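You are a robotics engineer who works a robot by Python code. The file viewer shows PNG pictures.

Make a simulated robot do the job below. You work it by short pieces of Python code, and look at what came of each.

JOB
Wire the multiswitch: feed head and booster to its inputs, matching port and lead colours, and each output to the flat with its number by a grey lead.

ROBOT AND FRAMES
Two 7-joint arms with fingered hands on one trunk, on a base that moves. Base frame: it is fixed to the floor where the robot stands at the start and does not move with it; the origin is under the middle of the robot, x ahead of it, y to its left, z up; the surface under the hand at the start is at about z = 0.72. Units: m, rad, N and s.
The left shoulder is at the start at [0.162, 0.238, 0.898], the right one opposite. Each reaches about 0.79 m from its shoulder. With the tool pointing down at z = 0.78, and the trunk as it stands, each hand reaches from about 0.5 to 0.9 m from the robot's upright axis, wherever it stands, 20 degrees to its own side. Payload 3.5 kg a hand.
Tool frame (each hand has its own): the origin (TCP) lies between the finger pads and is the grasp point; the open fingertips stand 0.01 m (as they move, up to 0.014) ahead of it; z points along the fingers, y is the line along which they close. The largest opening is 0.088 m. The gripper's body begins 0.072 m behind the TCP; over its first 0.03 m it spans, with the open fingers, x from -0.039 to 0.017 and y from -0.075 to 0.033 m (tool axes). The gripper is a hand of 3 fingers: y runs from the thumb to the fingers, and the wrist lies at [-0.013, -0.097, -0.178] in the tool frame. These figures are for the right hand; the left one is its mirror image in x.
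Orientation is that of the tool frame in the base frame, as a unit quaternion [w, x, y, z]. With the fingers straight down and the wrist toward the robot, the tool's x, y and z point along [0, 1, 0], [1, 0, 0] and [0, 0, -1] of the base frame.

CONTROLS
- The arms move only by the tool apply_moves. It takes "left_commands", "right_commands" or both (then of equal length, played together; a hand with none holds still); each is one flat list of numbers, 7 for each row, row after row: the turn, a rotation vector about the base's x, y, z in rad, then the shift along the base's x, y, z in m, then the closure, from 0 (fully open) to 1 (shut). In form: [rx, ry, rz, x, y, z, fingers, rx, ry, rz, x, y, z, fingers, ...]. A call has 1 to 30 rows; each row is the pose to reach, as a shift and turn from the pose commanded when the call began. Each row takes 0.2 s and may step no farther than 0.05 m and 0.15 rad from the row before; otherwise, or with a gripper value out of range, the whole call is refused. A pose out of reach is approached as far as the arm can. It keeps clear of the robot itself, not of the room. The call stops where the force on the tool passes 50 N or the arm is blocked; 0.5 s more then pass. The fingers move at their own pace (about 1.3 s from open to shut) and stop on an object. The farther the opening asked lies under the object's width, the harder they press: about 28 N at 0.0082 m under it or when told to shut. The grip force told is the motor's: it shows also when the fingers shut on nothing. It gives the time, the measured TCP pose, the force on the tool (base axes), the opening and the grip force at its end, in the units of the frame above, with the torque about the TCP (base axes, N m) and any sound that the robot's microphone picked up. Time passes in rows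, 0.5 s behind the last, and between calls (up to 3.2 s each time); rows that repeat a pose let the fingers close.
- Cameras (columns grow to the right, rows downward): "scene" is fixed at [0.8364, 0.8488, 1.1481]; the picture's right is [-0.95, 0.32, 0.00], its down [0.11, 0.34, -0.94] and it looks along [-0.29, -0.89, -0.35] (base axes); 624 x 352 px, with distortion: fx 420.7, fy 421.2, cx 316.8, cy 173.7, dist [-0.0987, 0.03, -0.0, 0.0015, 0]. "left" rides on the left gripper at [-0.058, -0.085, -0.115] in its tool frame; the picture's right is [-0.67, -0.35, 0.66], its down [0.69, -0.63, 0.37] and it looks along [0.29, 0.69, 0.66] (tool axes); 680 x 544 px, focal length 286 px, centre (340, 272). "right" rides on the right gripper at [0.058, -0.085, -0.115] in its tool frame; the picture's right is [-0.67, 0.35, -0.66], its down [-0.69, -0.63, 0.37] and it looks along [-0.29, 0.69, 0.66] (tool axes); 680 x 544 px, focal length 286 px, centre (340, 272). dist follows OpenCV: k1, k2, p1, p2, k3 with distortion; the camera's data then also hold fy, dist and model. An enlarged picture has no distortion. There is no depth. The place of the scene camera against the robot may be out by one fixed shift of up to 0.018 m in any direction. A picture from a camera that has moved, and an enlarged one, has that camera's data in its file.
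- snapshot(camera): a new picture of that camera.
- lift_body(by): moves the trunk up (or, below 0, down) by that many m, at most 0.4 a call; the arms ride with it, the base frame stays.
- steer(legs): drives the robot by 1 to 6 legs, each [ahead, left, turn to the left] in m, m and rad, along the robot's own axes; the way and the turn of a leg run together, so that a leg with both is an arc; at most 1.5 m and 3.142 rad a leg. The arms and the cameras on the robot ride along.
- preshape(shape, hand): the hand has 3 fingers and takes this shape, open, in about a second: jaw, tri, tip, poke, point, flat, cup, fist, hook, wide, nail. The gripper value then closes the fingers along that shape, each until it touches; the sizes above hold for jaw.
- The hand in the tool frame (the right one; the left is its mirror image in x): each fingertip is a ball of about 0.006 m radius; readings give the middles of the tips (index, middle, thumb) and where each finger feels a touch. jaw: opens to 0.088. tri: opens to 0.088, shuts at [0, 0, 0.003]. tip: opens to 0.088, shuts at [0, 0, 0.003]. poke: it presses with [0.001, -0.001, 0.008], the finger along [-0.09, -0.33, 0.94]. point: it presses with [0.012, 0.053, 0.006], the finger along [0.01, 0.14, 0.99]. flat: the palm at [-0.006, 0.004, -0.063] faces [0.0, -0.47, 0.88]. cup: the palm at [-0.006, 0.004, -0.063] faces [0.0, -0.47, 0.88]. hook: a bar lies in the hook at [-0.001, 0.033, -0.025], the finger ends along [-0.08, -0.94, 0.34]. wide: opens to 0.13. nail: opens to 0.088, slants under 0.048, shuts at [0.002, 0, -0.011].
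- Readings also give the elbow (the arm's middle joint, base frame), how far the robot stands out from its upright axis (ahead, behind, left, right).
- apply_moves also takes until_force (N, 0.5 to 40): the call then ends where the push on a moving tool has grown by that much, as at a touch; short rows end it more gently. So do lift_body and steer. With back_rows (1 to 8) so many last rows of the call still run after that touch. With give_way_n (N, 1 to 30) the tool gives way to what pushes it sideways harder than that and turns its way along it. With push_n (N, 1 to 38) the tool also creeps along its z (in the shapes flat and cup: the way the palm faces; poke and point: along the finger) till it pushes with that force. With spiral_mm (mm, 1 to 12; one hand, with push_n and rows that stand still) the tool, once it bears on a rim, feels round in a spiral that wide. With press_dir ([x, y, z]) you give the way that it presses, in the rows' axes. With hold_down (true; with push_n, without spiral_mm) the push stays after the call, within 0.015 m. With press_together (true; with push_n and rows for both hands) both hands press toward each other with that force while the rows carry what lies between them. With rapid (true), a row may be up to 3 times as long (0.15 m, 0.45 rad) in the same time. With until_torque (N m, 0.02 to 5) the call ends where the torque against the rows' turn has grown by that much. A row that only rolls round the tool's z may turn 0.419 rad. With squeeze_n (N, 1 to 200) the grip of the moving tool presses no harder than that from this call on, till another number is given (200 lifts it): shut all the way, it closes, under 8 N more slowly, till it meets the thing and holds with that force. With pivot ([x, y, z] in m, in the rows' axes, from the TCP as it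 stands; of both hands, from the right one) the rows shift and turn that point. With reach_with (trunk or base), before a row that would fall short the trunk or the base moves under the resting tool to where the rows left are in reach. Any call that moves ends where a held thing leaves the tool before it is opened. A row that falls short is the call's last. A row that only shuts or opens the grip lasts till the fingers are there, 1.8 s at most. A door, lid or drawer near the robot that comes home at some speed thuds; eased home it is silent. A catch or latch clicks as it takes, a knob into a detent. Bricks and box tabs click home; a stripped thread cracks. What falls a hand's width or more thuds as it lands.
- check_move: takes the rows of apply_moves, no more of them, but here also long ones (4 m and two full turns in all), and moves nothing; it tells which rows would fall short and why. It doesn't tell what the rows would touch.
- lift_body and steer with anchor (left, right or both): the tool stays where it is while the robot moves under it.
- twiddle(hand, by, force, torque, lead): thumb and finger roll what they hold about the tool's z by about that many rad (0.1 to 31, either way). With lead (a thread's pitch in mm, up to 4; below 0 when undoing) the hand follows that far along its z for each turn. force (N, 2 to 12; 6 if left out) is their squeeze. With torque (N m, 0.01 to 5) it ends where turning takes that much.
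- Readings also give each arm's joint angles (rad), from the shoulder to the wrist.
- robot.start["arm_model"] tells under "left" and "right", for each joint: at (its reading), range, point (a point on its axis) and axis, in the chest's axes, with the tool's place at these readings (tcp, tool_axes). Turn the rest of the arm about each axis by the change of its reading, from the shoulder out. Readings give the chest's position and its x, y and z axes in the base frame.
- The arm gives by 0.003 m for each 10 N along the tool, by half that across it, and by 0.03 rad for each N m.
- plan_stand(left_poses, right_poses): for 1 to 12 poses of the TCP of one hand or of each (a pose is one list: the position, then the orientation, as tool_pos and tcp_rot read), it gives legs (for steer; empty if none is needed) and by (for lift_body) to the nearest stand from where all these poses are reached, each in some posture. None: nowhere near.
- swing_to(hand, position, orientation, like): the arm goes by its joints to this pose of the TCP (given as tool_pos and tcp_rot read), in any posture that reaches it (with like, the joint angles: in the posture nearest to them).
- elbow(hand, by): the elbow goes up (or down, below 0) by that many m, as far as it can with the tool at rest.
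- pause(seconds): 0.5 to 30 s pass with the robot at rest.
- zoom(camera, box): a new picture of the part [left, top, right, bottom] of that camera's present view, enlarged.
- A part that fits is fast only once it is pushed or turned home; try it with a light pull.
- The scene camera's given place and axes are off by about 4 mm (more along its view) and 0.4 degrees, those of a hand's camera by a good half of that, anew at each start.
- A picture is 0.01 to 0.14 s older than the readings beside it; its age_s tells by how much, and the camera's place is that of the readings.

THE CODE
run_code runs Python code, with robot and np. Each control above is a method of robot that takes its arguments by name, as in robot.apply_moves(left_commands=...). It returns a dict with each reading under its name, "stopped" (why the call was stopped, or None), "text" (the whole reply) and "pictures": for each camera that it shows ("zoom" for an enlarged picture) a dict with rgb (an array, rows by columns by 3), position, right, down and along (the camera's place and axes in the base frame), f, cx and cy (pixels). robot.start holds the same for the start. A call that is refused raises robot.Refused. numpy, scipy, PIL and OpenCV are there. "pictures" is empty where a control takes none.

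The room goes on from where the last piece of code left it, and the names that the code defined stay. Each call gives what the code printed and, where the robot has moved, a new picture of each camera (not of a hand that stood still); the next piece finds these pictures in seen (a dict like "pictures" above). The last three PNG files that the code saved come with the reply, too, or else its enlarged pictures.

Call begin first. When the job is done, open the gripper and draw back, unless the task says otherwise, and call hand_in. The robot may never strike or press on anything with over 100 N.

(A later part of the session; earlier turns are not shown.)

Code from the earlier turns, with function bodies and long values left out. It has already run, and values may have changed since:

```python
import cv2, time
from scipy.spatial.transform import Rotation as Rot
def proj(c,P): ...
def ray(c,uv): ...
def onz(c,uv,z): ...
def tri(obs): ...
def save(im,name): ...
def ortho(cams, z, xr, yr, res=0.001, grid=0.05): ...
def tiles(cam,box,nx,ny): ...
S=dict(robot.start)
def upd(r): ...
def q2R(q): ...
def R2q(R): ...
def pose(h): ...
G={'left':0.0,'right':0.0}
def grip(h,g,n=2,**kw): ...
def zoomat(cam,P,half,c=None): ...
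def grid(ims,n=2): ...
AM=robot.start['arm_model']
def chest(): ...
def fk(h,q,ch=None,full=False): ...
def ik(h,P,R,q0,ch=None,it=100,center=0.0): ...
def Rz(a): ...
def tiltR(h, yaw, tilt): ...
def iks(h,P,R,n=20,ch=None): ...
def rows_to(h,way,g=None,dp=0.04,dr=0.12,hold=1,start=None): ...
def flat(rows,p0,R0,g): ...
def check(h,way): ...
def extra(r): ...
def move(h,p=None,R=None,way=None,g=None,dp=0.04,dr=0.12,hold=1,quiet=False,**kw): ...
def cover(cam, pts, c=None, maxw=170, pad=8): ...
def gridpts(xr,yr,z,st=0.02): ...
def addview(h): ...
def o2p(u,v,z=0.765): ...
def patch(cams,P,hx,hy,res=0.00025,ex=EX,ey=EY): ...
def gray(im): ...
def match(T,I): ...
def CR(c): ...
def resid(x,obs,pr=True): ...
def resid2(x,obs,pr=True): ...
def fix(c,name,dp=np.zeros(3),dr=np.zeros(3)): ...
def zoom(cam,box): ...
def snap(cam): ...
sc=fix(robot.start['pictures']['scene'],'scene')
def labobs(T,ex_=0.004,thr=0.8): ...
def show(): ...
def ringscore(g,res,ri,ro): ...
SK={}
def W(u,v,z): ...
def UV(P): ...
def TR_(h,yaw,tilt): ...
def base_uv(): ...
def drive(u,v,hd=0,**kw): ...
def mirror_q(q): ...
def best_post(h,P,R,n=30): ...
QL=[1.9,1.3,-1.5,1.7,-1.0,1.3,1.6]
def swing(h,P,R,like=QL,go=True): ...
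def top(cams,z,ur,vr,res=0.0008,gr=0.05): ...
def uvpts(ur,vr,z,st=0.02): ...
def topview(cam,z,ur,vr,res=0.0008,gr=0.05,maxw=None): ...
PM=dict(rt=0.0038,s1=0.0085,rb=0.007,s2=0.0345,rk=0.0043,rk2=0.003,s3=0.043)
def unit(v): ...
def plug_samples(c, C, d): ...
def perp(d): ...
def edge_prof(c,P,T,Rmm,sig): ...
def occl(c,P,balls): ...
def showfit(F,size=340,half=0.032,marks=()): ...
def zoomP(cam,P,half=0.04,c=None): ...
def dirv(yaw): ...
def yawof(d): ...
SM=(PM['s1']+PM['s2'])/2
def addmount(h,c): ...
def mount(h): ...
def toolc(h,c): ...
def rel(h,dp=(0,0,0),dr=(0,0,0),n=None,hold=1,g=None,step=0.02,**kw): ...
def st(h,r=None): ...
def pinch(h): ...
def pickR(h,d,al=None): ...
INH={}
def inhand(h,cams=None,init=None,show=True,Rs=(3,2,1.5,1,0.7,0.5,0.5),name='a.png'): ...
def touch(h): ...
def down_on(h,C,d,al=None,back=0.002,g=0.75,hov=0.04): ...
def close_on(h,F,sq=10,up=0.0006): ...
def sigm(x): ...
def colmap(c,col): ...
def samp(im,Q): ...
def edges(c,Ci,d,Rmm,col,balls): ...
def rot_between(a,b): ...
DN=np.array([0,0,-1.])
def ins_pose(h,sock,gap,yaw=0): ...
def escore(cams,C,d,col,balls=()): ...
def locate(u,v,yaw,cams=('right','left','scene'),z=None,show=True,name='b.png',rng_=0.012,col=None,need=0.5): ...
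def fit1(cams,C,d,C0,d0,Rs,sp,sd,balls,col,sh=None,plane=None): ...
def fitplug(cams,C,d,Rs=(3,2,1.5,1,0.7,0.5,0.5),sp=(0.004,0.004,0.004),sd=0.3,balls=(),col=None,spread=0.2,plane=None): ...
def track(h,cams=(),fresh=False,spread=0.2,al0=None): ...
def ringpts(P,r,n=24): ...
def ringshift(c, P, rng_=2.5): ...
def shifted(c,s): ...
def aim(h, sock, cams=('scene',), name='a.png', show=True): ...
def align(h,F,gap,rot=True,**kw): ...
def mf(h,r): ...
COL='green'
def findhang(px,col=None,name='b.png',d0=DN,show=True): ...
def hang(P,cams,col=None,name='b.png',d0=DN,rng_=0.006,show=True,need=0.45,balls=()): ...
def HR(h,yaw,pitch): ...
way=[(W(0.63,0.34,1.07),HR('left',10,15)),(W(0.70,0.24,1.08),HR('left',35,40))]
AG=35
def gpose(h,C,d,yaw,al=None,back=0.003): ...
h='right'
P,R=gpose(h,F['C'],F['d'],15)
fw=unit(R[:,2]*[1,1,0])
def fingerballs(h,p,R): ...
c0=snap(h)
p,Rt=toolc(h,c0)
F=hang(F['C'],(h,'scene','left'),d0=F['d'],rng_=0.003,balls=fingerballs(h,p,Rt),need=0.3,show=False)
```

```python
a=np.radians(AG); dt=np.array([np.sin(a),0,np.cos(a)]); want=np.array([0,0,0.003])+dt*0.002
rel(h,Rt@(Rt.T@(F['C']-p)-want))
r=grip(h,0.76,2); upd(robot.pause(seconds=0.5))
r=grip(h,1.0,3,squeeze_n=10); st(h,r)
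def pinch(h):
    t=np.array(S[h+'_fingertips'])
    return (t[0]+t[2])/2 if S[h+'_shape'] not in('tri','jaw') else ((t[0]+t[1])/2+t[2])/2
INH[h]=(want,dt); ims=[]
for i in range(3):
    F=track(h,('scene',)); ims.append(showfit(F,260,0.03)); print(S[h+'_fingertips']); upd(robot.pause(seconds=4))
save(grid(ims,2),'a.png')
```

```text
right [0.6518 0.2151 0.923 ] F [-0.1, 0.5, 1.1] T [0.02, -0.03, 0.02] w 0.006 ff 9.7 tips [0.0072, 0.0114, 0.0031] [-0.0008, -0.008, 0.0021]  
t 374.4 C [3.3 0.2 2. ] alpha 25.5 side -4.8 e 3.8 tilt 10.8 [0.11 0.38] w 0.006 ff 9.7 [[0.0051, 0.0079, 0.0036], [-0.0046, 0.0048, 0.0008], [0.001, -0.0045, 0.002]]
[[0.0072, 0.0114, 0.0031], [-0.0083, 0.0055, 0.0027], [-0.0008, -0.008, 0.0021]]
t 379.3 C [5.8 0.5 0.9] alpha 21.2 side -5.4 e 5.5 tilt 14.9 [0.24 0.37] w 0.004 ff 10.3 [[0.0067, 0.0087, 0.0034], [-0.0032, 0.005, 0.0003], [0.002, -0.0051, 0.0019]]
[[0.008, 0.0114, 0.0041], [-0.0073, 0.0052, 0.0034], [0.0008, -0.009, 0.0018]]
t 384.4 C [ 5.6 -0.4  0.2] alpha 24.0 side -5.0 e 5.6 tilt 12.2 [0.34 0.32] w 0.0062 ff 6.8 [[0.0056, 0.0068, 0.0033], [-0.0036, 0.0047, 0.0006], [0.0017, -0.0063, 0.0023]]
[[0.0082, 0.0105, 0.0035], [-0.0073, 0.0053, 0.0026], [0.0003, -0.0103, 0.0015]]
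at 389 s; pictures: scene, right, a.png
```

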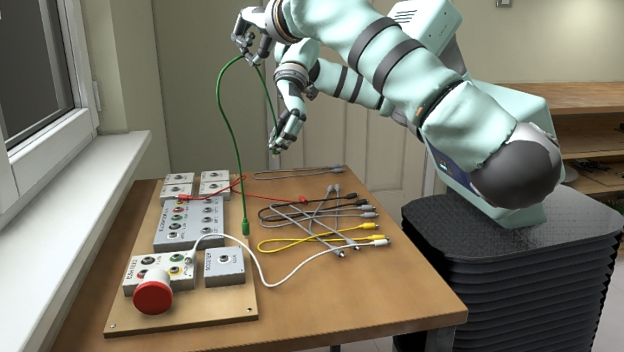

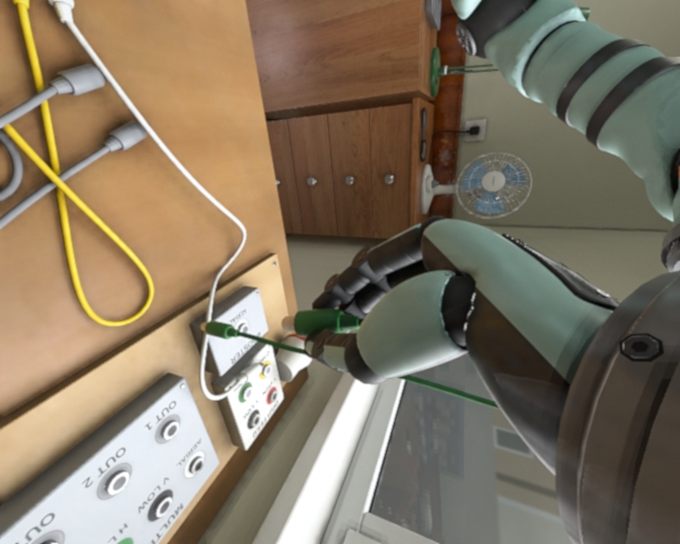

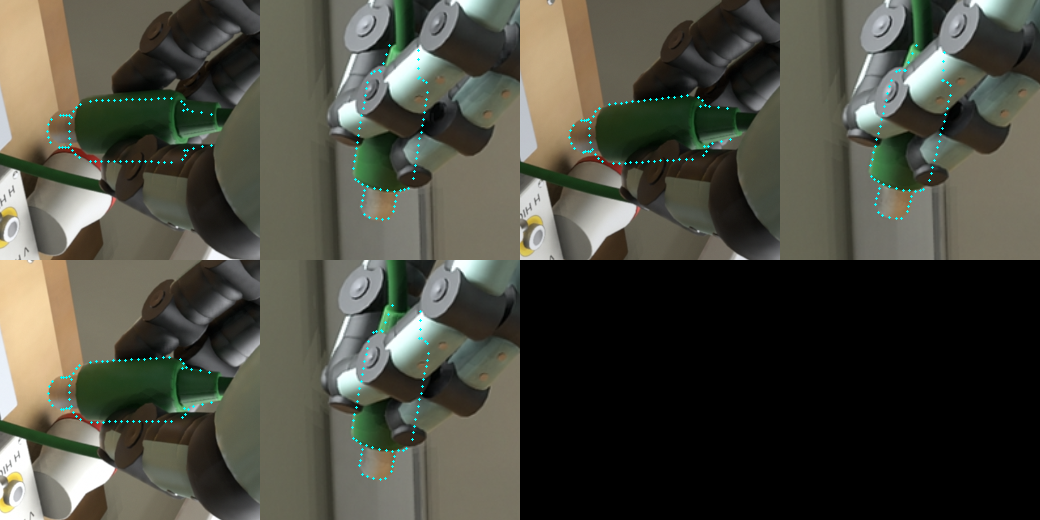

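```python
def recentre(h,al=None,back=0.002,cams=('scene',)):
    a=np.radians(al or AG); sx=1 if h=='right' else -1; dt=np.array([sx*np.sin(a),0,np.cos(a)]); want=np.array([0,0,0.003])+dt*back
    c0=snap(h); p,Rt=toolc(h,c0)
    F=hang(p+Rt@want,(h,)+tuple(cams),d0=Rt@dt,rng_=0.003,balls=fingerballs(h,p,Rt),need=0.25,show=False)
    e=Rt.T@(F['C']-p)-want; print('off',(e*1000).round(1)); rel(h,Rt@e); INH[h]=(want,dt); return F
def colmap(c,col):
    key='_d'+col
    if key not in c:
        lab=cv2.GaussianBlur(cv2.cvtColor(c['rgb'],cv2.COLOR_RGB2LAB).astype(np.float32),(0,0),1.0); L=lab[...,0]; a=lab[...,1]-128; b=lab[...,2]-128; ch=np.hypot(a,b)
        m={'red':lambda:sigm((a-0.55*b-6)/2),'green':lambda:sigm((-a-6)/1.5)*sigm((b-3)/1.5),'yellow':lambda:sigm((b-30-0.8*np.maximum(a,0))/2.5),
           'white':lambda:sigm((L-85)/10)*sigm((18-ch)/2),'grey':lambda:sigm((L-50)/8)*sigm((12-ch)/1.5),'black':lambda:sigm((115-L)/10)*sigm((10-ch)/1.5),'any':lambda:np.ones_like(L)}[col]()
        c[key]=m.astype(np.float32)
    return c[key]
grip(h,0.62,2,squeeze_n=200); upd(robot.pause(seconds=2)); recentre(h)
ims=[]
for g in (0.76,0.82,0.86,0.90,0.94):
    r=grip(h,g,2); upd(robot.pause(seconds=2)); F=track(h,('scene',)); ims.append(showfit(F,260,0.03)); print(g,S[h+'_fingertips'])
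upd(robot.pause(seconds=8)); F=track(h,('scene',)); ims.append(showfit(F,260,0.03)); print(g,S[h+'_fingertips'])
save(grid(ims,2),'a.png')
```

```text
hang [0.6556 0.2188 0.9171] lean [-2.4 -3.4] [0.52 0.68] [[-0.8, -0.9]]
off [-1.1  2.8  3.1]
t 397.9 C [ 0.3 -0.7  4.8] alpha 38.5 side -3.0 e -1.1 tilt 5.0 [0.56 0.68] w 0.0217 ff 0.1 [[0.0055, 0.0069, 0.0028], [-0.0033, 0.0057, -0.0003], [0.0028, -0.006, 0.0021]]
0.76 [[0.0077, 0.016, 0.0038], [-0.007, 0.0167, 0.0032], [-0.0004, -0.0176, 0.002]]
t 401.9 C [ 0.3 -0.6  4.6] alpha 38.3 side -2.7 e -1.4 tilt 4.7 [0.56 0.69] w 0.0182 ff 0.1 [[0.004, 0.0069, 0.0054], [-0.0058, 0.0076, 0.0021], [-0.0011, -0.0057, 0.0028]]
0.82 [[0.0082, 0.0132, 0.003], [-0.0069, 0.0142, 0.0028], [0.0001, -0.0149, 0.002]]
t 405.6 C [1.  0.5 4.4] alpha 37.4 side 1.5 e -0.6 tilt 2.7 [0.57 0.58] w 0.01 ff 0.7 [None, [-0.0051, 0.0069, 0.0017], [0.0005, -0.0059, 0.003]]
0.86 [[0.0074, 0.0117, 0.0034], [-0.007, 0.0107, 0.0025], [0.0005, -0.0116, 0.0023]]
t 408.6 C [1.  1.  4.2] alpha 33.6 side -0.7 e -0.1 tilt 1.8 [0.58 0.55] w 0.0077 ff 4.2 [[0.005, 0.0052, 0.0045], [-0.0064, 0.0069, 0.0023], [0.0008, -0.0059, 0.0019]]
0.9 [[0.0073, 0.0099, 0.004], [-0.0083, 0.0096, 0.0038], [0.0011, -0.0101, 0.0021]]
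t 411.5 C [0.1 1.4 3.6] alpha 26.2 side -0.6 e -0.4 tilt 8.7 [0.56 0.61] w 0.0085 ff 12.2 [[0.0044, 0.0064, 0.0035], [-0.0056, 0.0076, 0.0021], [-0.0011, -0.0055, 0.0022]]
0.94 [[0.0058, 0.0092, 0.0033], [-0.0073, 0.0094, 0.003], [0.0013, -0.0091, 0.0028]]
t 420.3 C [0.1 1.7 3.7] alpha 21.9 side -0.3 e -0.1 tilt 13.0 [0.47 0.6 ] w 0.0075 ff 9.2 [[0.0038, 0.0078, 0.0044], [-0.0048, 0.0072, 0.0019], [0.0001, -0.0049, 0.0024]]
0.94 [[0.0058, 0.0092, 0.0033], [-0.0068, 0.0102, 0.0035], [0.0, -0.0092, 0.0018]]
at 420 s; pictures: scene, right, a.png
```

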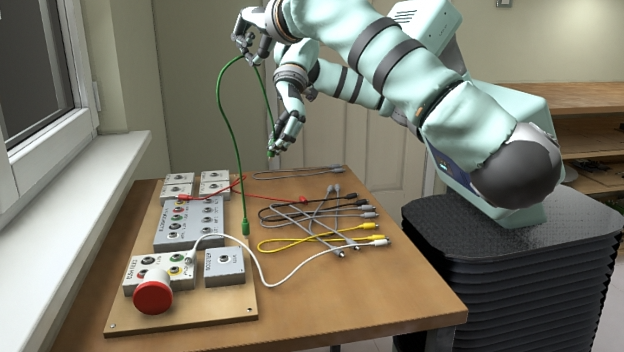

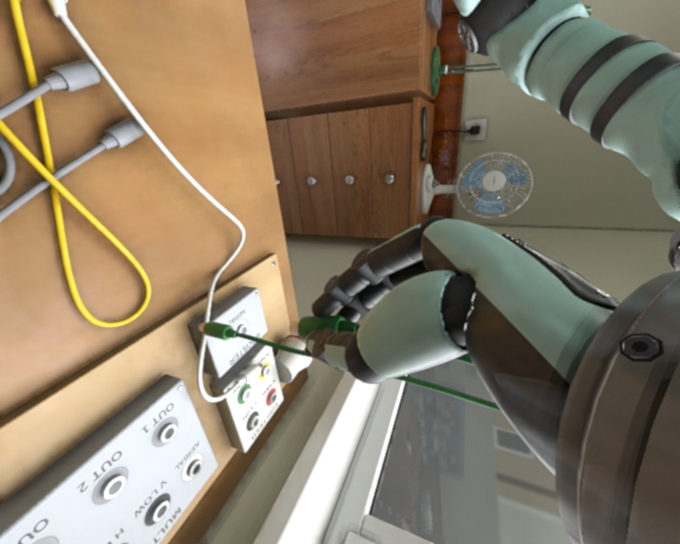

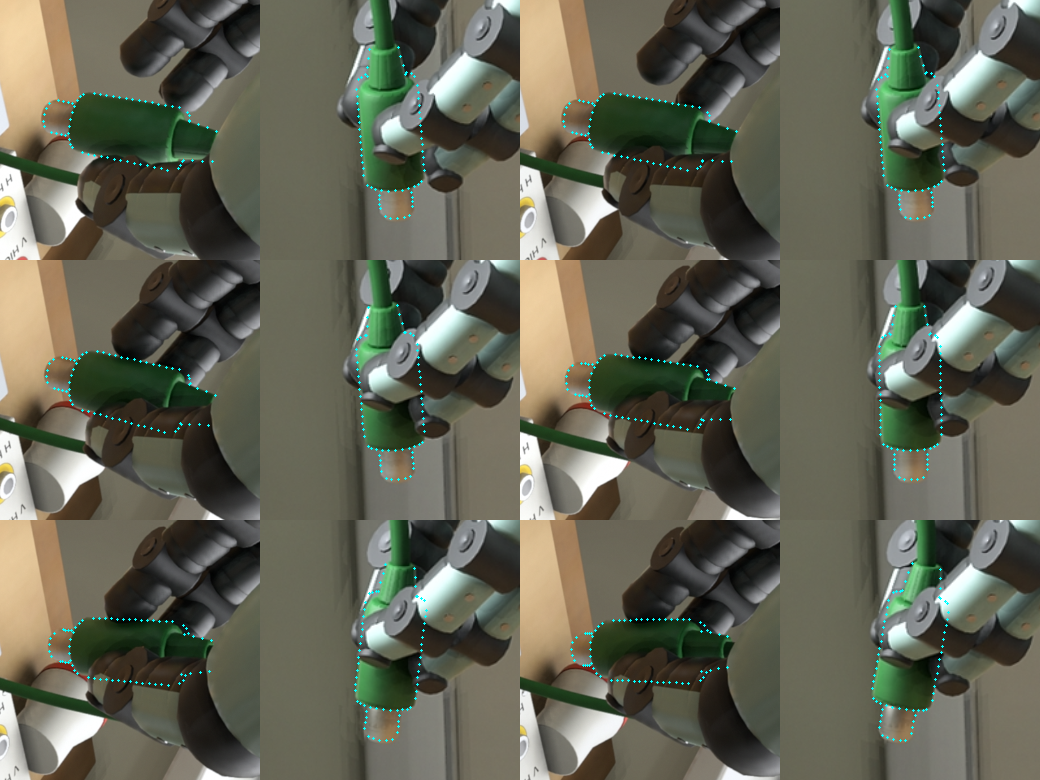

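```python
ims=[]
upd(robot.pause(seconds=6)); F=track(h,('scene',)); ims.append(showfit(F,260,0.03)); print(S[h+'_fingertips'])
r=grip(h,0.97,2)
for i in range(3):
    upd(robot.pause(seconds=3)); F=track(h,('scene',)); ims.append(showfit(F,260,0.03)); print(S[h+'_fingertips'])
save(grid(ims,2),'a.png'); save(zoomP('scene',pose(h)[0]+[0,0,0.06],0.1)['rgb'],'b.png')
```

```text
t 426.9 C [0.1 1.7 3.8] alpha 21.4 side -0.2 e -0.1 tilt 13.5 [0.5 0.6] w 0.0075 ff 9.3 [[0.0036, 0.0066, 0.0043], [-0.0048, 0.0064, 0.0019], [0.0006, -0.0047, 0.0028]]
[[0.0058, 0.0092, 0.0033], [-0.0068, 0.0102, 0.0035], [0.0, -0.0092, 0.0018]]
t 430.7 C [-0.3  2.4  3.5] alpha 18.4 side -2.7 e -0.4 tilt 16.8 [0.48 0.62] w 0.0079 ff 18.5 [[0.0039, 0.0067, 0.0039], [-0.0057, 0.0087, 0.0015], [-0.0003, -0.004, 0.0019]]
[[0.0058, 0.0092, 0.0033], [-0.0068, 0.0102, 0.0035], [-0.0002, -0.0074, 0.0009]]
t 433.7 C [0.5 2.2 3.3] alpha 20.2 side -3.1 e -0.3 tilt 15.1 [0.49 0.66] w 0.008 ff 18.6 [[0.0053, 0.0049, 0.0031], [-0.0058, 0.0083, 0.0023], [0.0006, -0.0045, 0.0025]]
[[0.0078, 0.0082, 0.0033], [-0.0062, 0.01, 0.0025], [-0.0002, -0.0074, 0.0009]]
t 436.7 C [0.7 1.9 3.4] alpha 17.4 side -2.2 e -0.6 tilt 17.7 [0.5  0.63] w 0.0078 ff 18.3 [[0.0044, 0.0074, 0.0035], [-0.0036, 0.0077, 0.0033], [0.0008, -0.0049, 0.0025]]
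[[0.0082, 0.0086, 0.0033], [-0.0062, 0.01, 0.0025], [0.001, -0.008, 0.0015]]
at 438 s; pictures: scene, a.png, b.png
```

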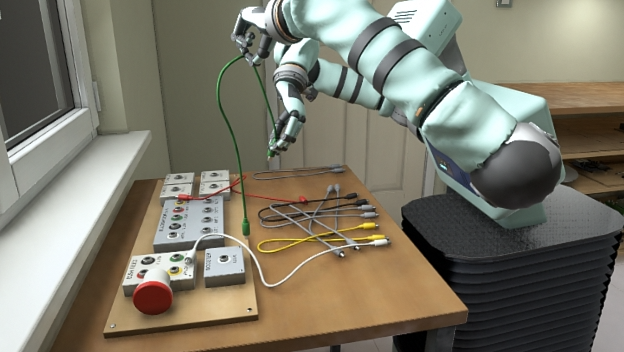

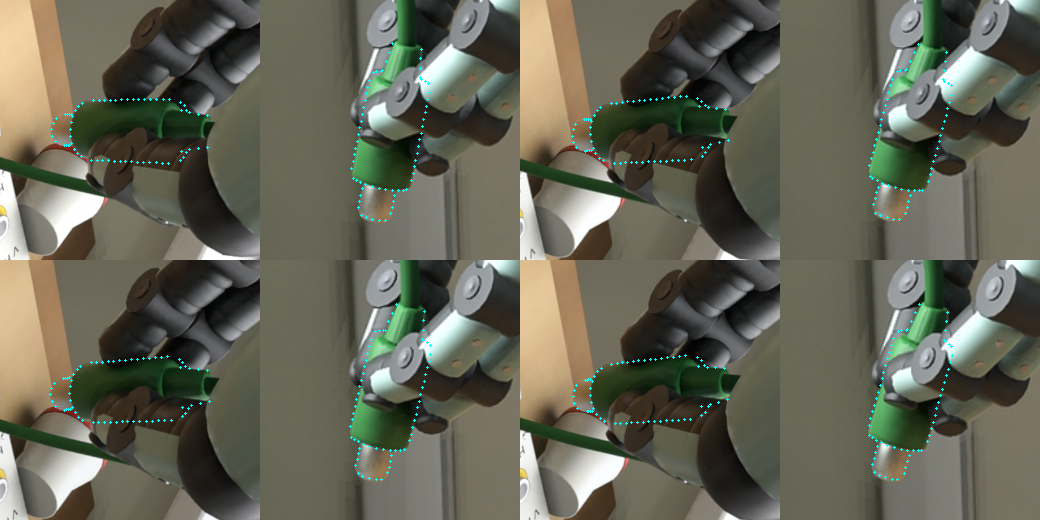

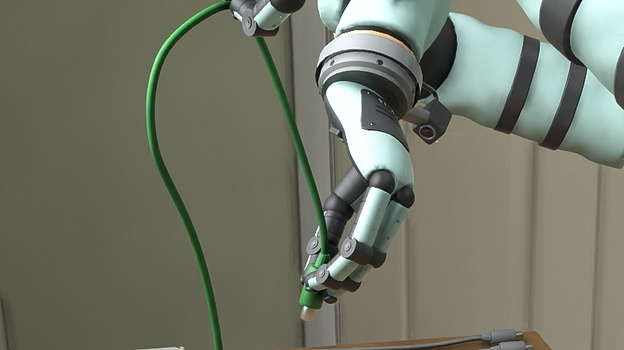

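```python
def move2(tg,dp=0.025,dr=0.08,hold=1,chk=True,quiet=False,**kw):
    # tg: {hand:[(p,R),...]} same number of waypoints
    hs=list(tg); cur={h:pose(h) for h in hs}; rows={h:[] for h in hs}
    for k in range(len(tg[hs[0]])):
        nxt={h:(cur[h][0] if tg[h][k][0] is None else np.array(tg[h][k][0],float),cur[h][1] if tg[h][k][1] is None else tg[h][k][1]) for h in hs}
        w={h:Rot.from_matrix(nxt[h][1]@cur[h][1].T).as_rotvec() for h in hs}
        n=max(1,max(int(np.ceil(max(np.linalg.norm(nxt[h][0]-cur[h][0])/dp,np.linalg.norm(w[h])/dr))) for h in hs))
        for h in hs:
            for i in range(1,n+1): rows[h].append((cur[h][0]+(nxt[h][0]-cur[h][0])*i/n,Rot.from_rotvec(w[h]*i/n).as_matrix()@cur[h][1]))
        cur=nxt
    if chk:
        N=len(rows[hs[0]]); idx=np.unique(np.linspace(0,N-1,min(N,30)).round().astype(int))
        t=robot.check_move(**{h+'_commands':flat([rows[h][i] for i in idx],*pose(h),G[h]) for h in hs})['text']
        if not t.startswith('every'): print(t); raise RuntimeError('unreachable')
    for h in hs: rows[h]+=[rows[h][-1]]*hold
    while rows[hs[0]]:
        r=upd(robot.apply_moves(**{h+'_commands':flat(rows[h][:28],*pose(h),G[h]) for h in hs},**kw))
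        rows={h:rows[h][28:] for h in hs}
        if r['stopped']: break
    bad=bool(r['stopped'])
    for h in hs:
        p1,R1=pose(h); e=np.linalg.norm(p1-cur[h][0]); er=np.degrees(Rot.from_matrix(R1@cur[h][1].T).magnitude()); bad|=e>0.006 or er>3
        if not quiet or bad: print(h,UV(p1),'err %.4f %.1f'%(e,er),'F',S[h+'_wrist_force'],'q',np.round(S[h+'_joint angles'],2))
    if bad: print(extra(r)); raise RuntimeError('move2 fell short')
    return r
grip('right',0.95,2)
P,R=ins_pose('right','m_green',0.035,yaw=10)
move2({'right':[(P+W(-0.03,0.02,0.06),R),(P,R)],'left':[(W(0.80,0.21,1.04),HR('left',45,50)),(W(0.82,0.20,0.98),HR('left',45,50))]})
F=aim('right','m_green',('scene','left'))
```

```text
right hand would fall short: row 10, 11 (row 10: the arm is stretched; short by 0.013 m and 0.0 rad; no clear posture reaches the last pose from here; it does with the base 0.1 m ahead and 0.0 to the left; it does with the tool turned by [0.035, -0.524, -0.017] rad about the base axes; with reach_with the robot looks for a place from which the rows are in reach)
left fingertips at the last pose, as now bent (base frame): [[0.83, 0.112, 0.989], [0.817, 0.143, 1.01], [0.825, 0.119, 0.98]]
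right fingertips at the last pose, as now bent (base frame): [[0.85, 0.047, 0.815], [0.865, 0.048, 0.82], [0.855, 0.031, 0.818]]
Traceback (most recent call last):
  File "code52", line 29, in <module>
    move2({'right':[(P+W(-0.03,0.02,0.06),R),(P,R)],'left':[(W(0.80,0.21,1.04),HR('left',45,50)),(W(0.82,0.20,0.98),HR('left',45,50))]})
    ~~~~~^^^^^^^^^^^^^^^^^^^^^^^^^^^^^^^^^^^^^^^^^^^^^^^^^^^^^^^^^^^^^^^^^^^^^^^^^^^^^^^^^^^^^^^^^^^^^^^^^^^^^^^^^^^^^^^^^^^^^^^^^^^^^^^
  File "code52", line 15, in move2
    if not t.startswith('every'): print(t); raise RuntimeError('unreachable')
                                            ^^^^^^^^^^^^^^^^^^^^^^^^^^^^^^^^^
RuntimeError: unreachable
at 442 s; pictures: scene
```

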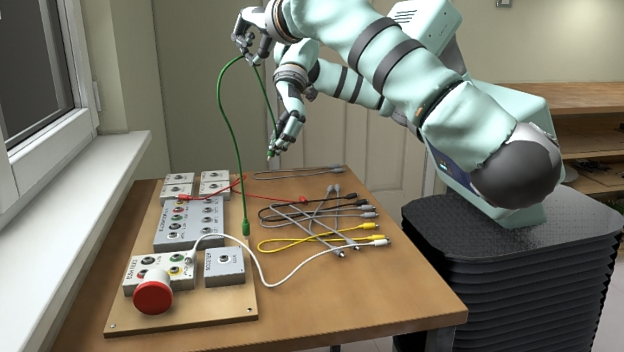

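```python
def feas(h,P,R,q0=QL,ch=None):
    lim=np.array(AM[h]['range']); q,e=ik(h,P,R,q0,ch,center=0.4,it=60)
    mg=np.minimum(q-lim[:,0],lim[:,1]-q); return (mg.min() if e<1.5e-3 else -1),q
cp,cR=chest()
for du,dv in ((0,0),(0.025,0)):
  ch=(cp+W(du,dv,0),cR); print('base',du,dv)
  for h,socks in (('right',('flat3','flat1','m_yellow','m_green','m_white','out1')),('left',('d_red','d_black','b_white','m_white','m_green','m_yellow'))):
    sg=1 if h=='right' else -1
    for s in socks:
        print(h,s,[ (y,round(float(feas(h,SK[s]+[0,0,0.035],TR_(h,sg*y,20),ch=ch)[0]),2)) for y in (-80,-60,-40,-20,0,20)])
```

```text
base 0 0
right flat3 [(-80, 0.03), (-60, 0.17), (-40, 0.62), (-20, 0.9), (0, 0.46), (20, -1.0)]
right flat1 [(-80, -1.0), (-60, 0.11), (-40, 0.33), (-20, 0.91), (0, 1.07), (20, 1.03)]
right m_yellow [(-80, -1.0), (-60, 0.03), (-40, 0.26), (-20, 0.8), (0, 0.79), (20, -1.0)]
right m_green [(-80, -1.0), (-60, 0.03), (-40, 0.19), (-20, 0.71), (0, 0.64), (20, -1.0)]
right m_white [(-80, -1.0), (-60, -1.0), (-40, 0.2), (-20, 0.59), (0, -1.0), (20, -1.0)]
right out1 [(-80, -1.0), (-60, -1.0), (-40, 0.06), (-20, 0.34), (0, 0.82), (20, 0.74)]
left d_red [(-80, -1.0), (-60, 0.15), (-40, 0.61), (-20, 0.76), (0, -1.0), (20, -1.0)]
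left d_black [(-80, -1.0), (-60, 0.11), (-40, 0.52), (-20, 0.78), (0, -1.0), (20, -1.0)]
left b_white [(-80, -1.0), (-60, 0.04), (-40, 0.24), (-20, 0.65), (0, 1.0), (20, 1.04)]
left m_white [(-80, -1.0), (-60, 0.03), (-40, 0.26), (-20, 0.81), (0, 0.78), (20, -1.0)]
left m_green [(-80, -1.0), (-60, 0.03), (-40, 0.2), (-20, 0.72), (0, 0.62), (20, -1.0)]
left m_yellow [(-80, -1.0), (-60, -1.0), (-40, 0.22), (-20, 0.56), (0, -1.0), (20, -1.0)]
base 0.025 0
right flat3 [(-80, -1.0), (-60, 0.15), (-40, 0.51), (-20, 1.0), (0, 0.81), (20, -1.0)]
right flat1 [(-80, -1.0), (-60, 0.1), (-40, 0.28), (-20, 0.84), (0, 1.03), (20, 1.07)]
right m_yellow [(-80, -1.0), (-60, 0.03), (-40, 0.22), (-20, 0.66), (0, 0.93), (20, 0.67)]
right m_green [(-80, -1.0), (-60, -1.0), (-40, 0.15), (-20, 0.56), (0, 0.87), (20, 0.5)]
right m_white [(-80, -1.0), (-60, -1.0), (-40, 0.1), (-20, 0.54), (0, 0.65), (20, -1.0)]
right out1 [(-80, -1.0), (-60, -1.0), (-40, 0.03), (-20, 0.28), (0, 0.82), (20, 0.86)]
left d_red [(-80, -1.0), (-60, 0.12), (-40, 0.48), (-20, 0.96), (0, 0.67), (20, -1.0)]
left d_black [(-80, -1.0), (-60, 0.08), (-40, 0.4), (-20, 0.93), (0, 0.71), (20, -1.0)]
left b_white [(-80, -1.0), (-60, 0.03), (-40, 0.22), (-20, 0.57), (0, 0.87), (20, 1.06)]
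left m_white [(-80, -1.0), (-60, 0.03), (-40, 0.22), (-20, 0.67), (0, 0.92), (20, 0.66)]
left m_green [(-80, -1.0), (-60, -1.0), (-40, 0.15), (-20, 0.57), (0, 0.87), (20, 0.47)]
left m_yellow [(-80, -1.0), (-60, -1.0), (-40, 0.1), (-20, 0.56), (0, 0.63), (20, -1.0)]
at 442 s; pictures: none, as the robot has not moved
```

```python
P,R=ins_pose('right','m_green',0.03,yaw=-20)
move2({'right':[(P+W(-0.03,0.02,0.06),R),(P,R)],'left':[(W(0.82,0.23,1.02),HR('left',45,50)),(W(0.84,0.22,0.97),HR('left',45,50))]})
F=aim('right','m_green',('scene','left'))
```

```text
right [0.8472 0.1285 0.8164] err 0.0012 0.3 F [-0.3, -0.5, 0.2] q [ 2.08  0.65 -1.23  0.94 -1.76  1.13  2.24]
left [0.8389 0.218  0.9707] err 0.0024 0.3 F [0.6, -0.2, -0.1] q [ 1.76  1.08 -0.81  1.48 -1.72  0.48  2.99]
t 446.9 tip-sock [ 2.7 -0.8 29.9] lean [ 3.3 -3.3] alpha 13 e -1.4 [0.52 0.7  0.52] [([0.0, -1.6], 21), ([0.0, 0.0], 99), ([-1.2, -1.3], 15)] [[-0.1, 0.2], [0.2, 0.5]]
at 447 s; pictures: scene, right, left, a.png
```

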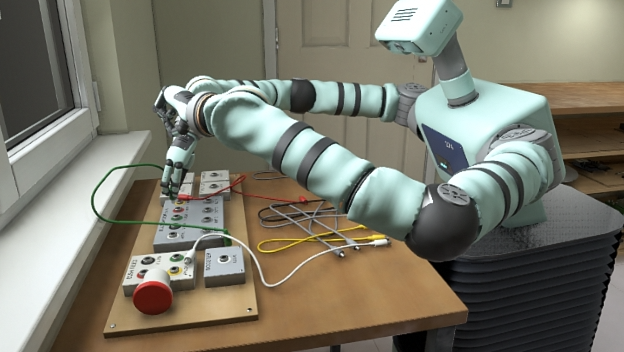

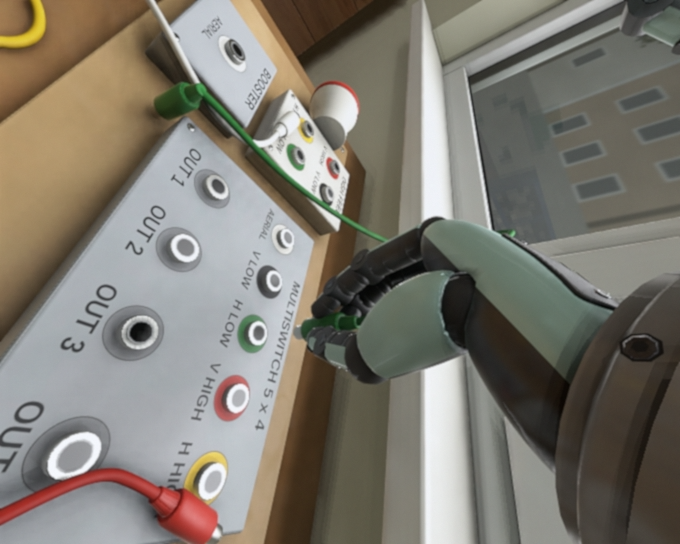

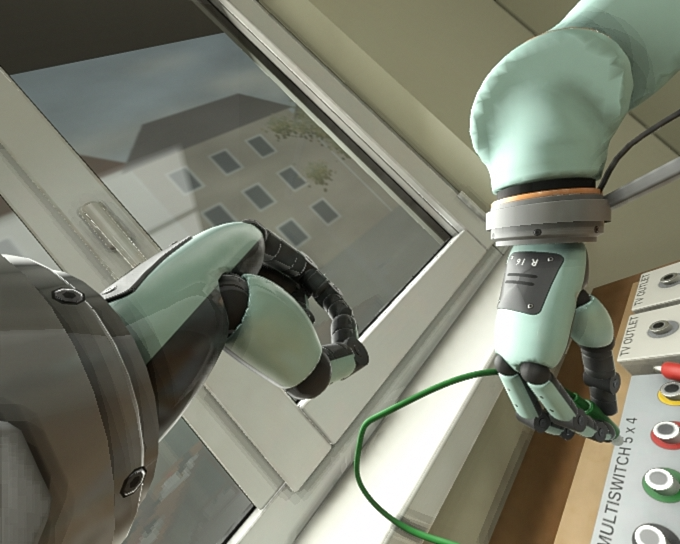

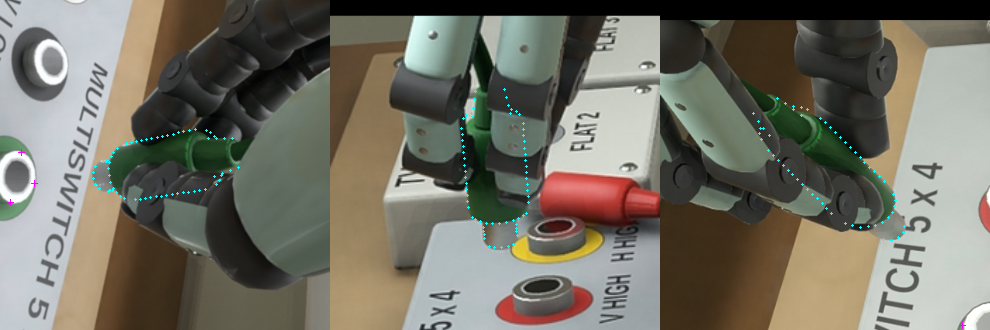

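```python
h='right'
r=align(h,F,0.006); F=aim(h,'m_green',('scene','left'),'c.png')
r=align(h,F,0.002,rot=False); F=aim(h,'m_green',('scene','left'),'b.png')
r=align(h,F,0.001,rot=False)
z0=pose(h)[0][2]
for i in range(11):
    r=rel(h,[0,0,-0.0015],hold=2); 
    print(i,round((pose(h)[0][2]-z0)*1000,1),mf(h,r),S[h+'_gripper_width'],S[h+'_finger_force'],extra(r))
    if r['stopped'] or (mf(h,r) and mf(h,r)[2]>9): break
F=aim(h,'m_green',('scene','left'))
```

```text
t 447.8 tip-sock [0.  0.3 6.2] lean [-0.3 -0.2] alpha 13 e -1.7 [0.56 0.73 0.54] [([0.5, 0.2], 18), ([0.0, 0.0], 99), ([-1.3, -1.3], 12)] [[-0.2, 0.5], [0.3, 0.5]]
t 448.3 tip-sock [-0.1  0.1  1.4] lean [-0.2 -0.3] alpha 13 e -1.8 [0.61 0.72 0.58] [([1.9, 0.5], 13), ([0.0, 0.0], 99), ([-1.4, -1.3], 13)] [[-0.1, 0.3], [0.1, 0.6]]
0 -0.2 [-1.01, -0.3, 1.05] 0.0082 13.3 
1 -2.3 [-0.36, -0.17, 3.21] 0.0082 13.5 
2 -2.7 [-0.84, -0.54, 3.32] 0.0082 13.7 
3 -3.9 [-0.99, 0.23, 5.46] 0.0082 13.5 
4 -4.4 [-1.5, -0.33, 7.26] 0.0082 13.9 
5 -4.7 [-1.24, -0.01, 8.57] 0.0083 13.9 
6 -5.1 [-1.57, -0.08, 10.24] 0.0083 13.8 
t 454.4 tip-sock [-0.2 -0.4 -3.9] lean [-0.7 -1.8] alpha 13 e -0.7 [0.52 0.5  0.53] [([-0.8, -0.8], 12), ([0.0, 0.0], 99), ([1.3, 0.8], 9)] [[0.1, 0.3], [1.3, 1.1]]
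at 454 s; pictures: scene, right, c.png, b.png, a.png
```

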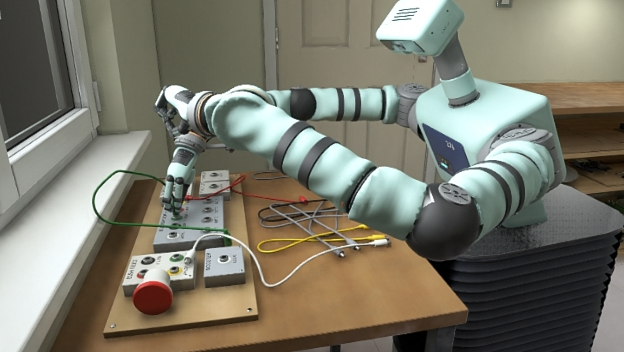

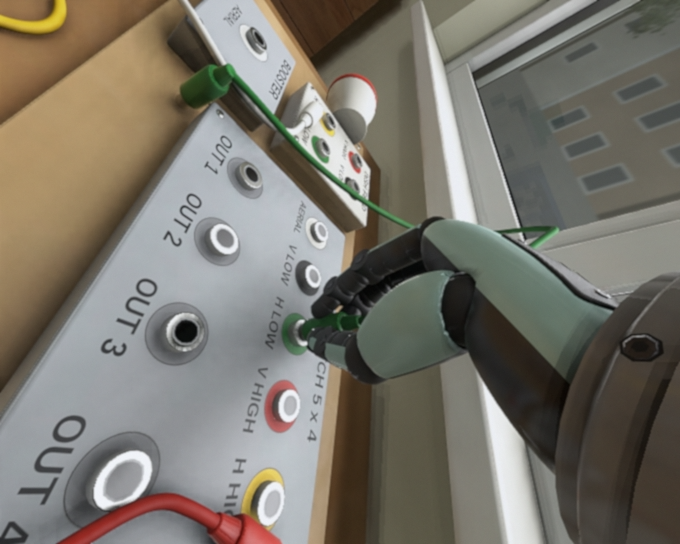

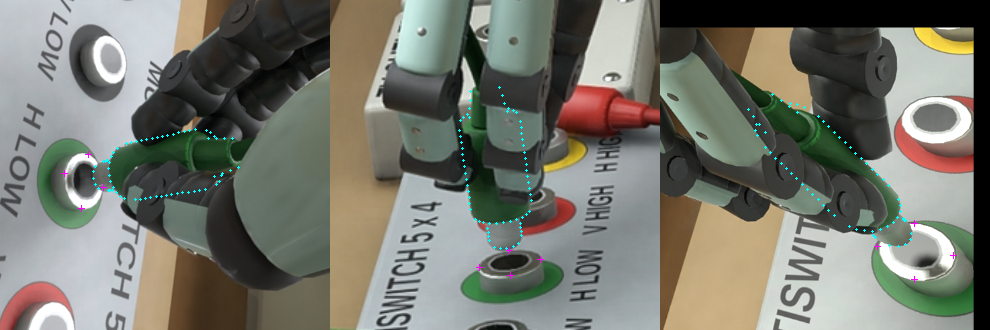

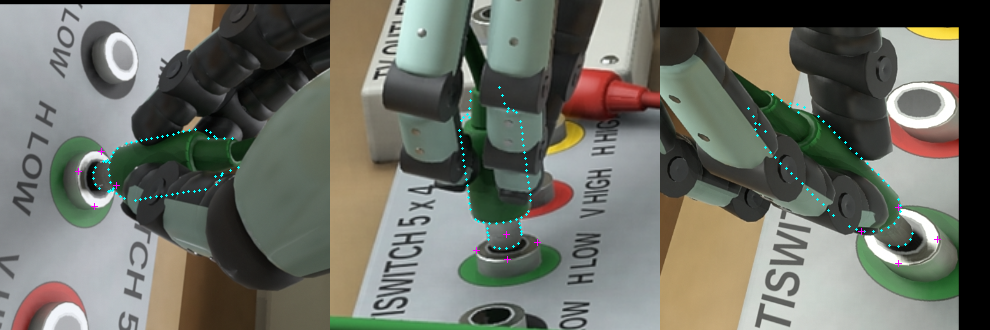

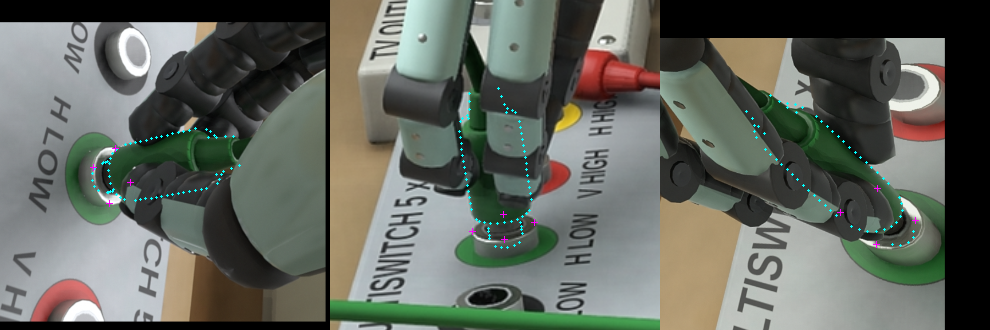

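```python
r=grip(h,0.98,2); st(h,r)
for i in range(8):
    r=rel(h,[0,0,-0.0015],hold=2); 
    print(i,round((pose(h)[0][2]-z0)*1000,1),mf(h,r),S[h+'_gripper_width'],S[h+'_finger_force'],extra(r))
    if i%2: F=aim(h,'m_green',('scene',),show=False)
    if r['stopped'] or (mf(h,r) and mf(h,r)[2]>19): break
F=aim(h,'m_green',('scene','left'))
```

```text
right [0.8418 0.1282 0.7787] F [-11.2, -2.9, 4.5] T [0.1, 0.15, -0.01] w 0.0069 ff 21.8 tips [0.0071, 0.0029, 0.0004] [-0.0003, -0.0018, -0.0007]  
0 -7.0 [-7.61, -3.45, 11.67] 0.0051 10.1 
1 -7.1 [-9.26, -2.51, 12.23] 0.004 7.6 
t 457.5 tip-sock [-0.3 -2.7 -2.8] lean [  0.4 -16.1] alpha 7 e -0.3 [0.37 0.37] [([0.1, 0.7], 12), ([0.0, 0.0], 99)] [[-0.6, 1.5]]
2 -7.5 [-6.44, -2.9, 14.7] 0.0049 11.8 
3 -7.5 [-8.53, -2.87, 16.06] 0.0049 10.3 
t 459.1 tip-sock [-0.4 -3.5 -6.7] lean [ 0.9 -9.4] alpha 9 e -1.3 [0.08 0.4 ] [([0.4, 0.4], 13), ([0.0, 0.0], 99)] [[-1.0, -0.3]]
4 -7.9 [-6.69, -2.04, 19.37] 0.005 13.1 
t 460.0 tip-sock [-1.4 -0.4 -7.7] lean [-3.6  1.5] alpha 17 e -3.4 [0.13 0.32 0.14] [([0.0, 0.2], 12), ([0.0, 0.0], 99), ([-0.2, -0.2], 8)] [[-0.8, -0.6], [-0.2, 0.6]]
at 460 s; pictures: scene, right, a.png
```

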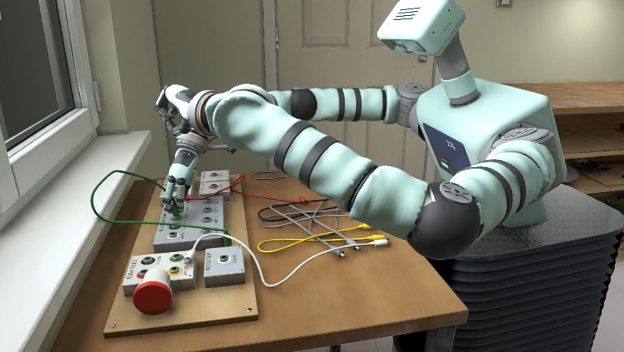

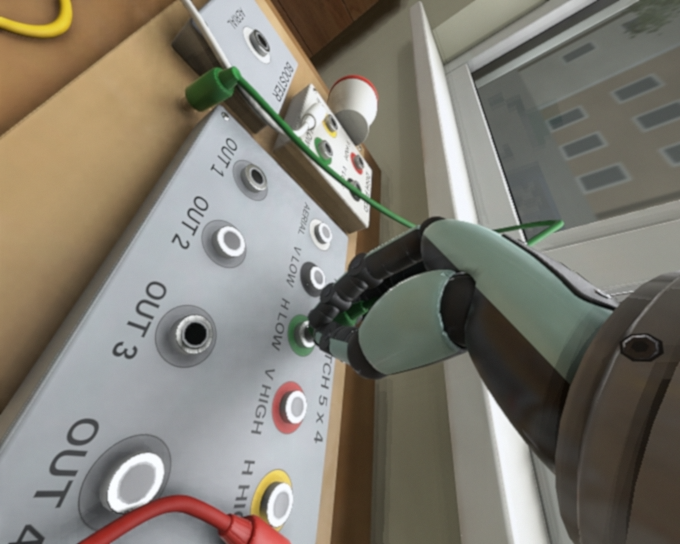

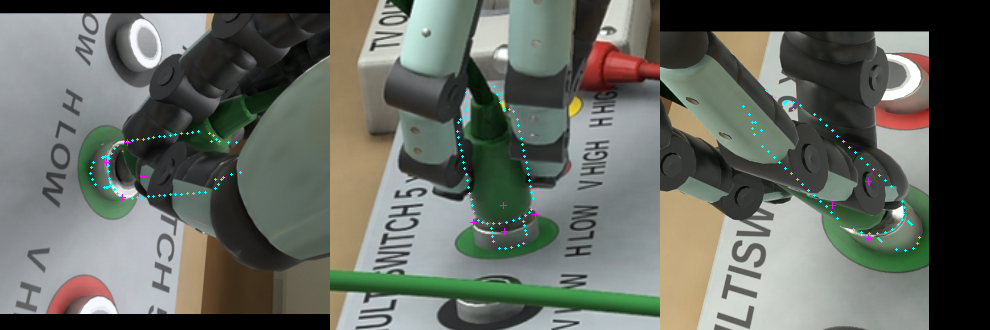

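```python
r=rel(h,[0,0,0.008],hold=2); print(mf(h,r))
r=grip(h,0.72,2); upd(robot.pause(seconds=1)); st(h,r)
P=SK['m_green']+[0,0,0.012]
save(grid([zoomP(k,P,0.03)['rgb'] for k in('right','left','scene')]),'a.png')
```

```text
[-8.49, -4.01, 6.77]
right [0.8446 0.1278 0.7816] F [-0.2, 0.3, -0.1] T [0.0, -0.02, 0.0] w 0.0255 ff 0.1 tips [0.0071, 0.018, 0.0031] [-0.0001, -0.0199, 0.0024]
at 465 s; pictures: scene, right, a.png
```

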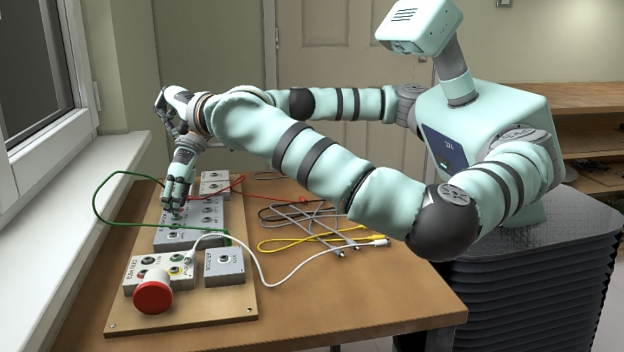

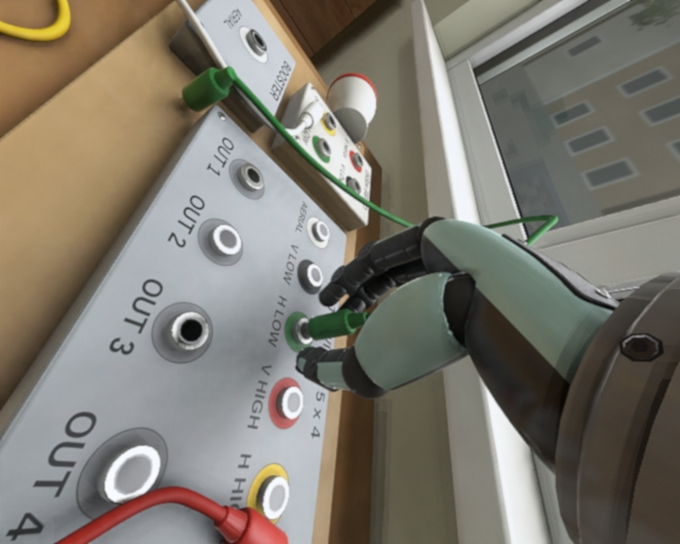

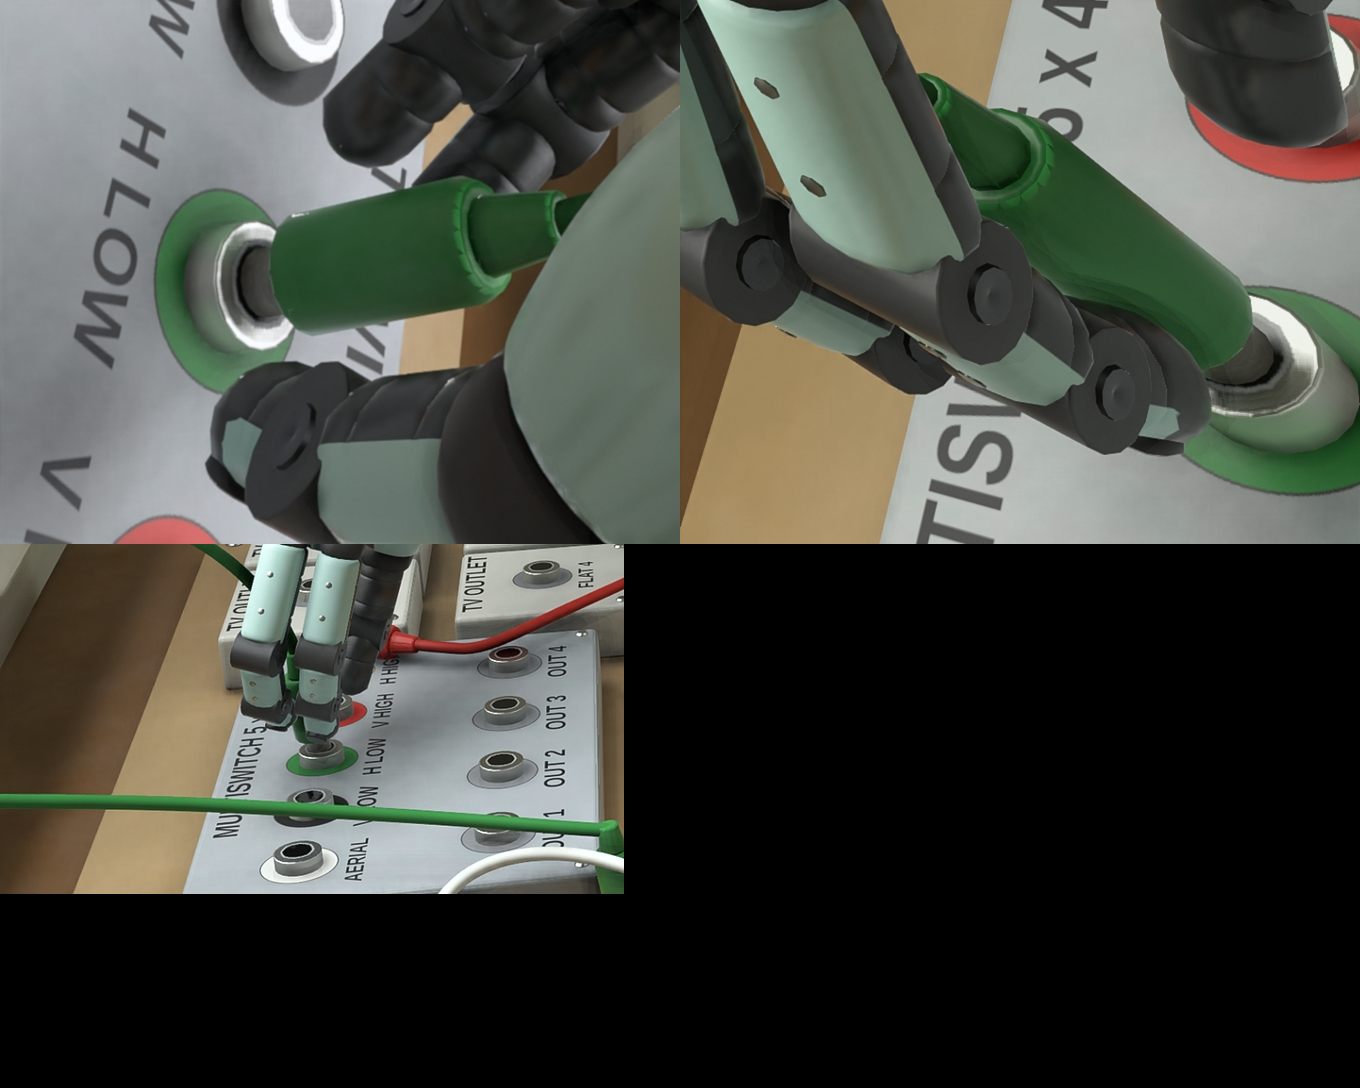

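```python
rel(h,W(-0.05,0,0.012),step=0.012); rel(h,[0,0,0.03])
upd(robot.preshape(shape='nail',hand=h)); G[h]=0; grip(h,0.78,2); upd(robot.pause(seconds=0.7))
F=hang(SK['m_green']+[0,0,0.018],('scene','right','left'),rng_=0.003); print('gap',(F['C'][2]-0.0126-SK['m_green'][2])*1000)
sh=F['C']-F['d']*(PM['s2']-SM)
R=TR_(h,-20,6); P=sh+[0,0,0.003]-R@[0.001,0,-0.0042]
r=move(h,way=[(P+W(-0.05,0,0.005),R),(P+W(-0.02,0,0.0),R),(P,R)],dp=0.012,hold=2); st(h,r)
save(grid([zoomP(k,sh,0.035)['rgb'] for k in('right','left','scene')]),'a.png')
```

```text
hang [0.8486 0.1314 0.78  ] lean [-1.6 -0.1] [0.73 0.17 0.64] [[-1.0, -0.6], [-0.8, -0.4]]
gap 5.838043165220408
right at [0.862  0.0398 0.7896] err 0.0035 0.2deg F [-0.8, 0.4, -0.4] w 0.0188 q [ 2.12  0.41 -1.22  0.4  -1.61  1.36  1.89]  
right [0.8527 0.1327 0.7896] F [-0.8, 0.4, -0.4] T [0.01, -0.04, 0.01] w 0.0188 ff 0.0 tips [0.0015, 0.016, -0.0113] [0.001, -0.0161, -0.0111]
at 473 s; pictures: scene, right, b.png, a.png
```

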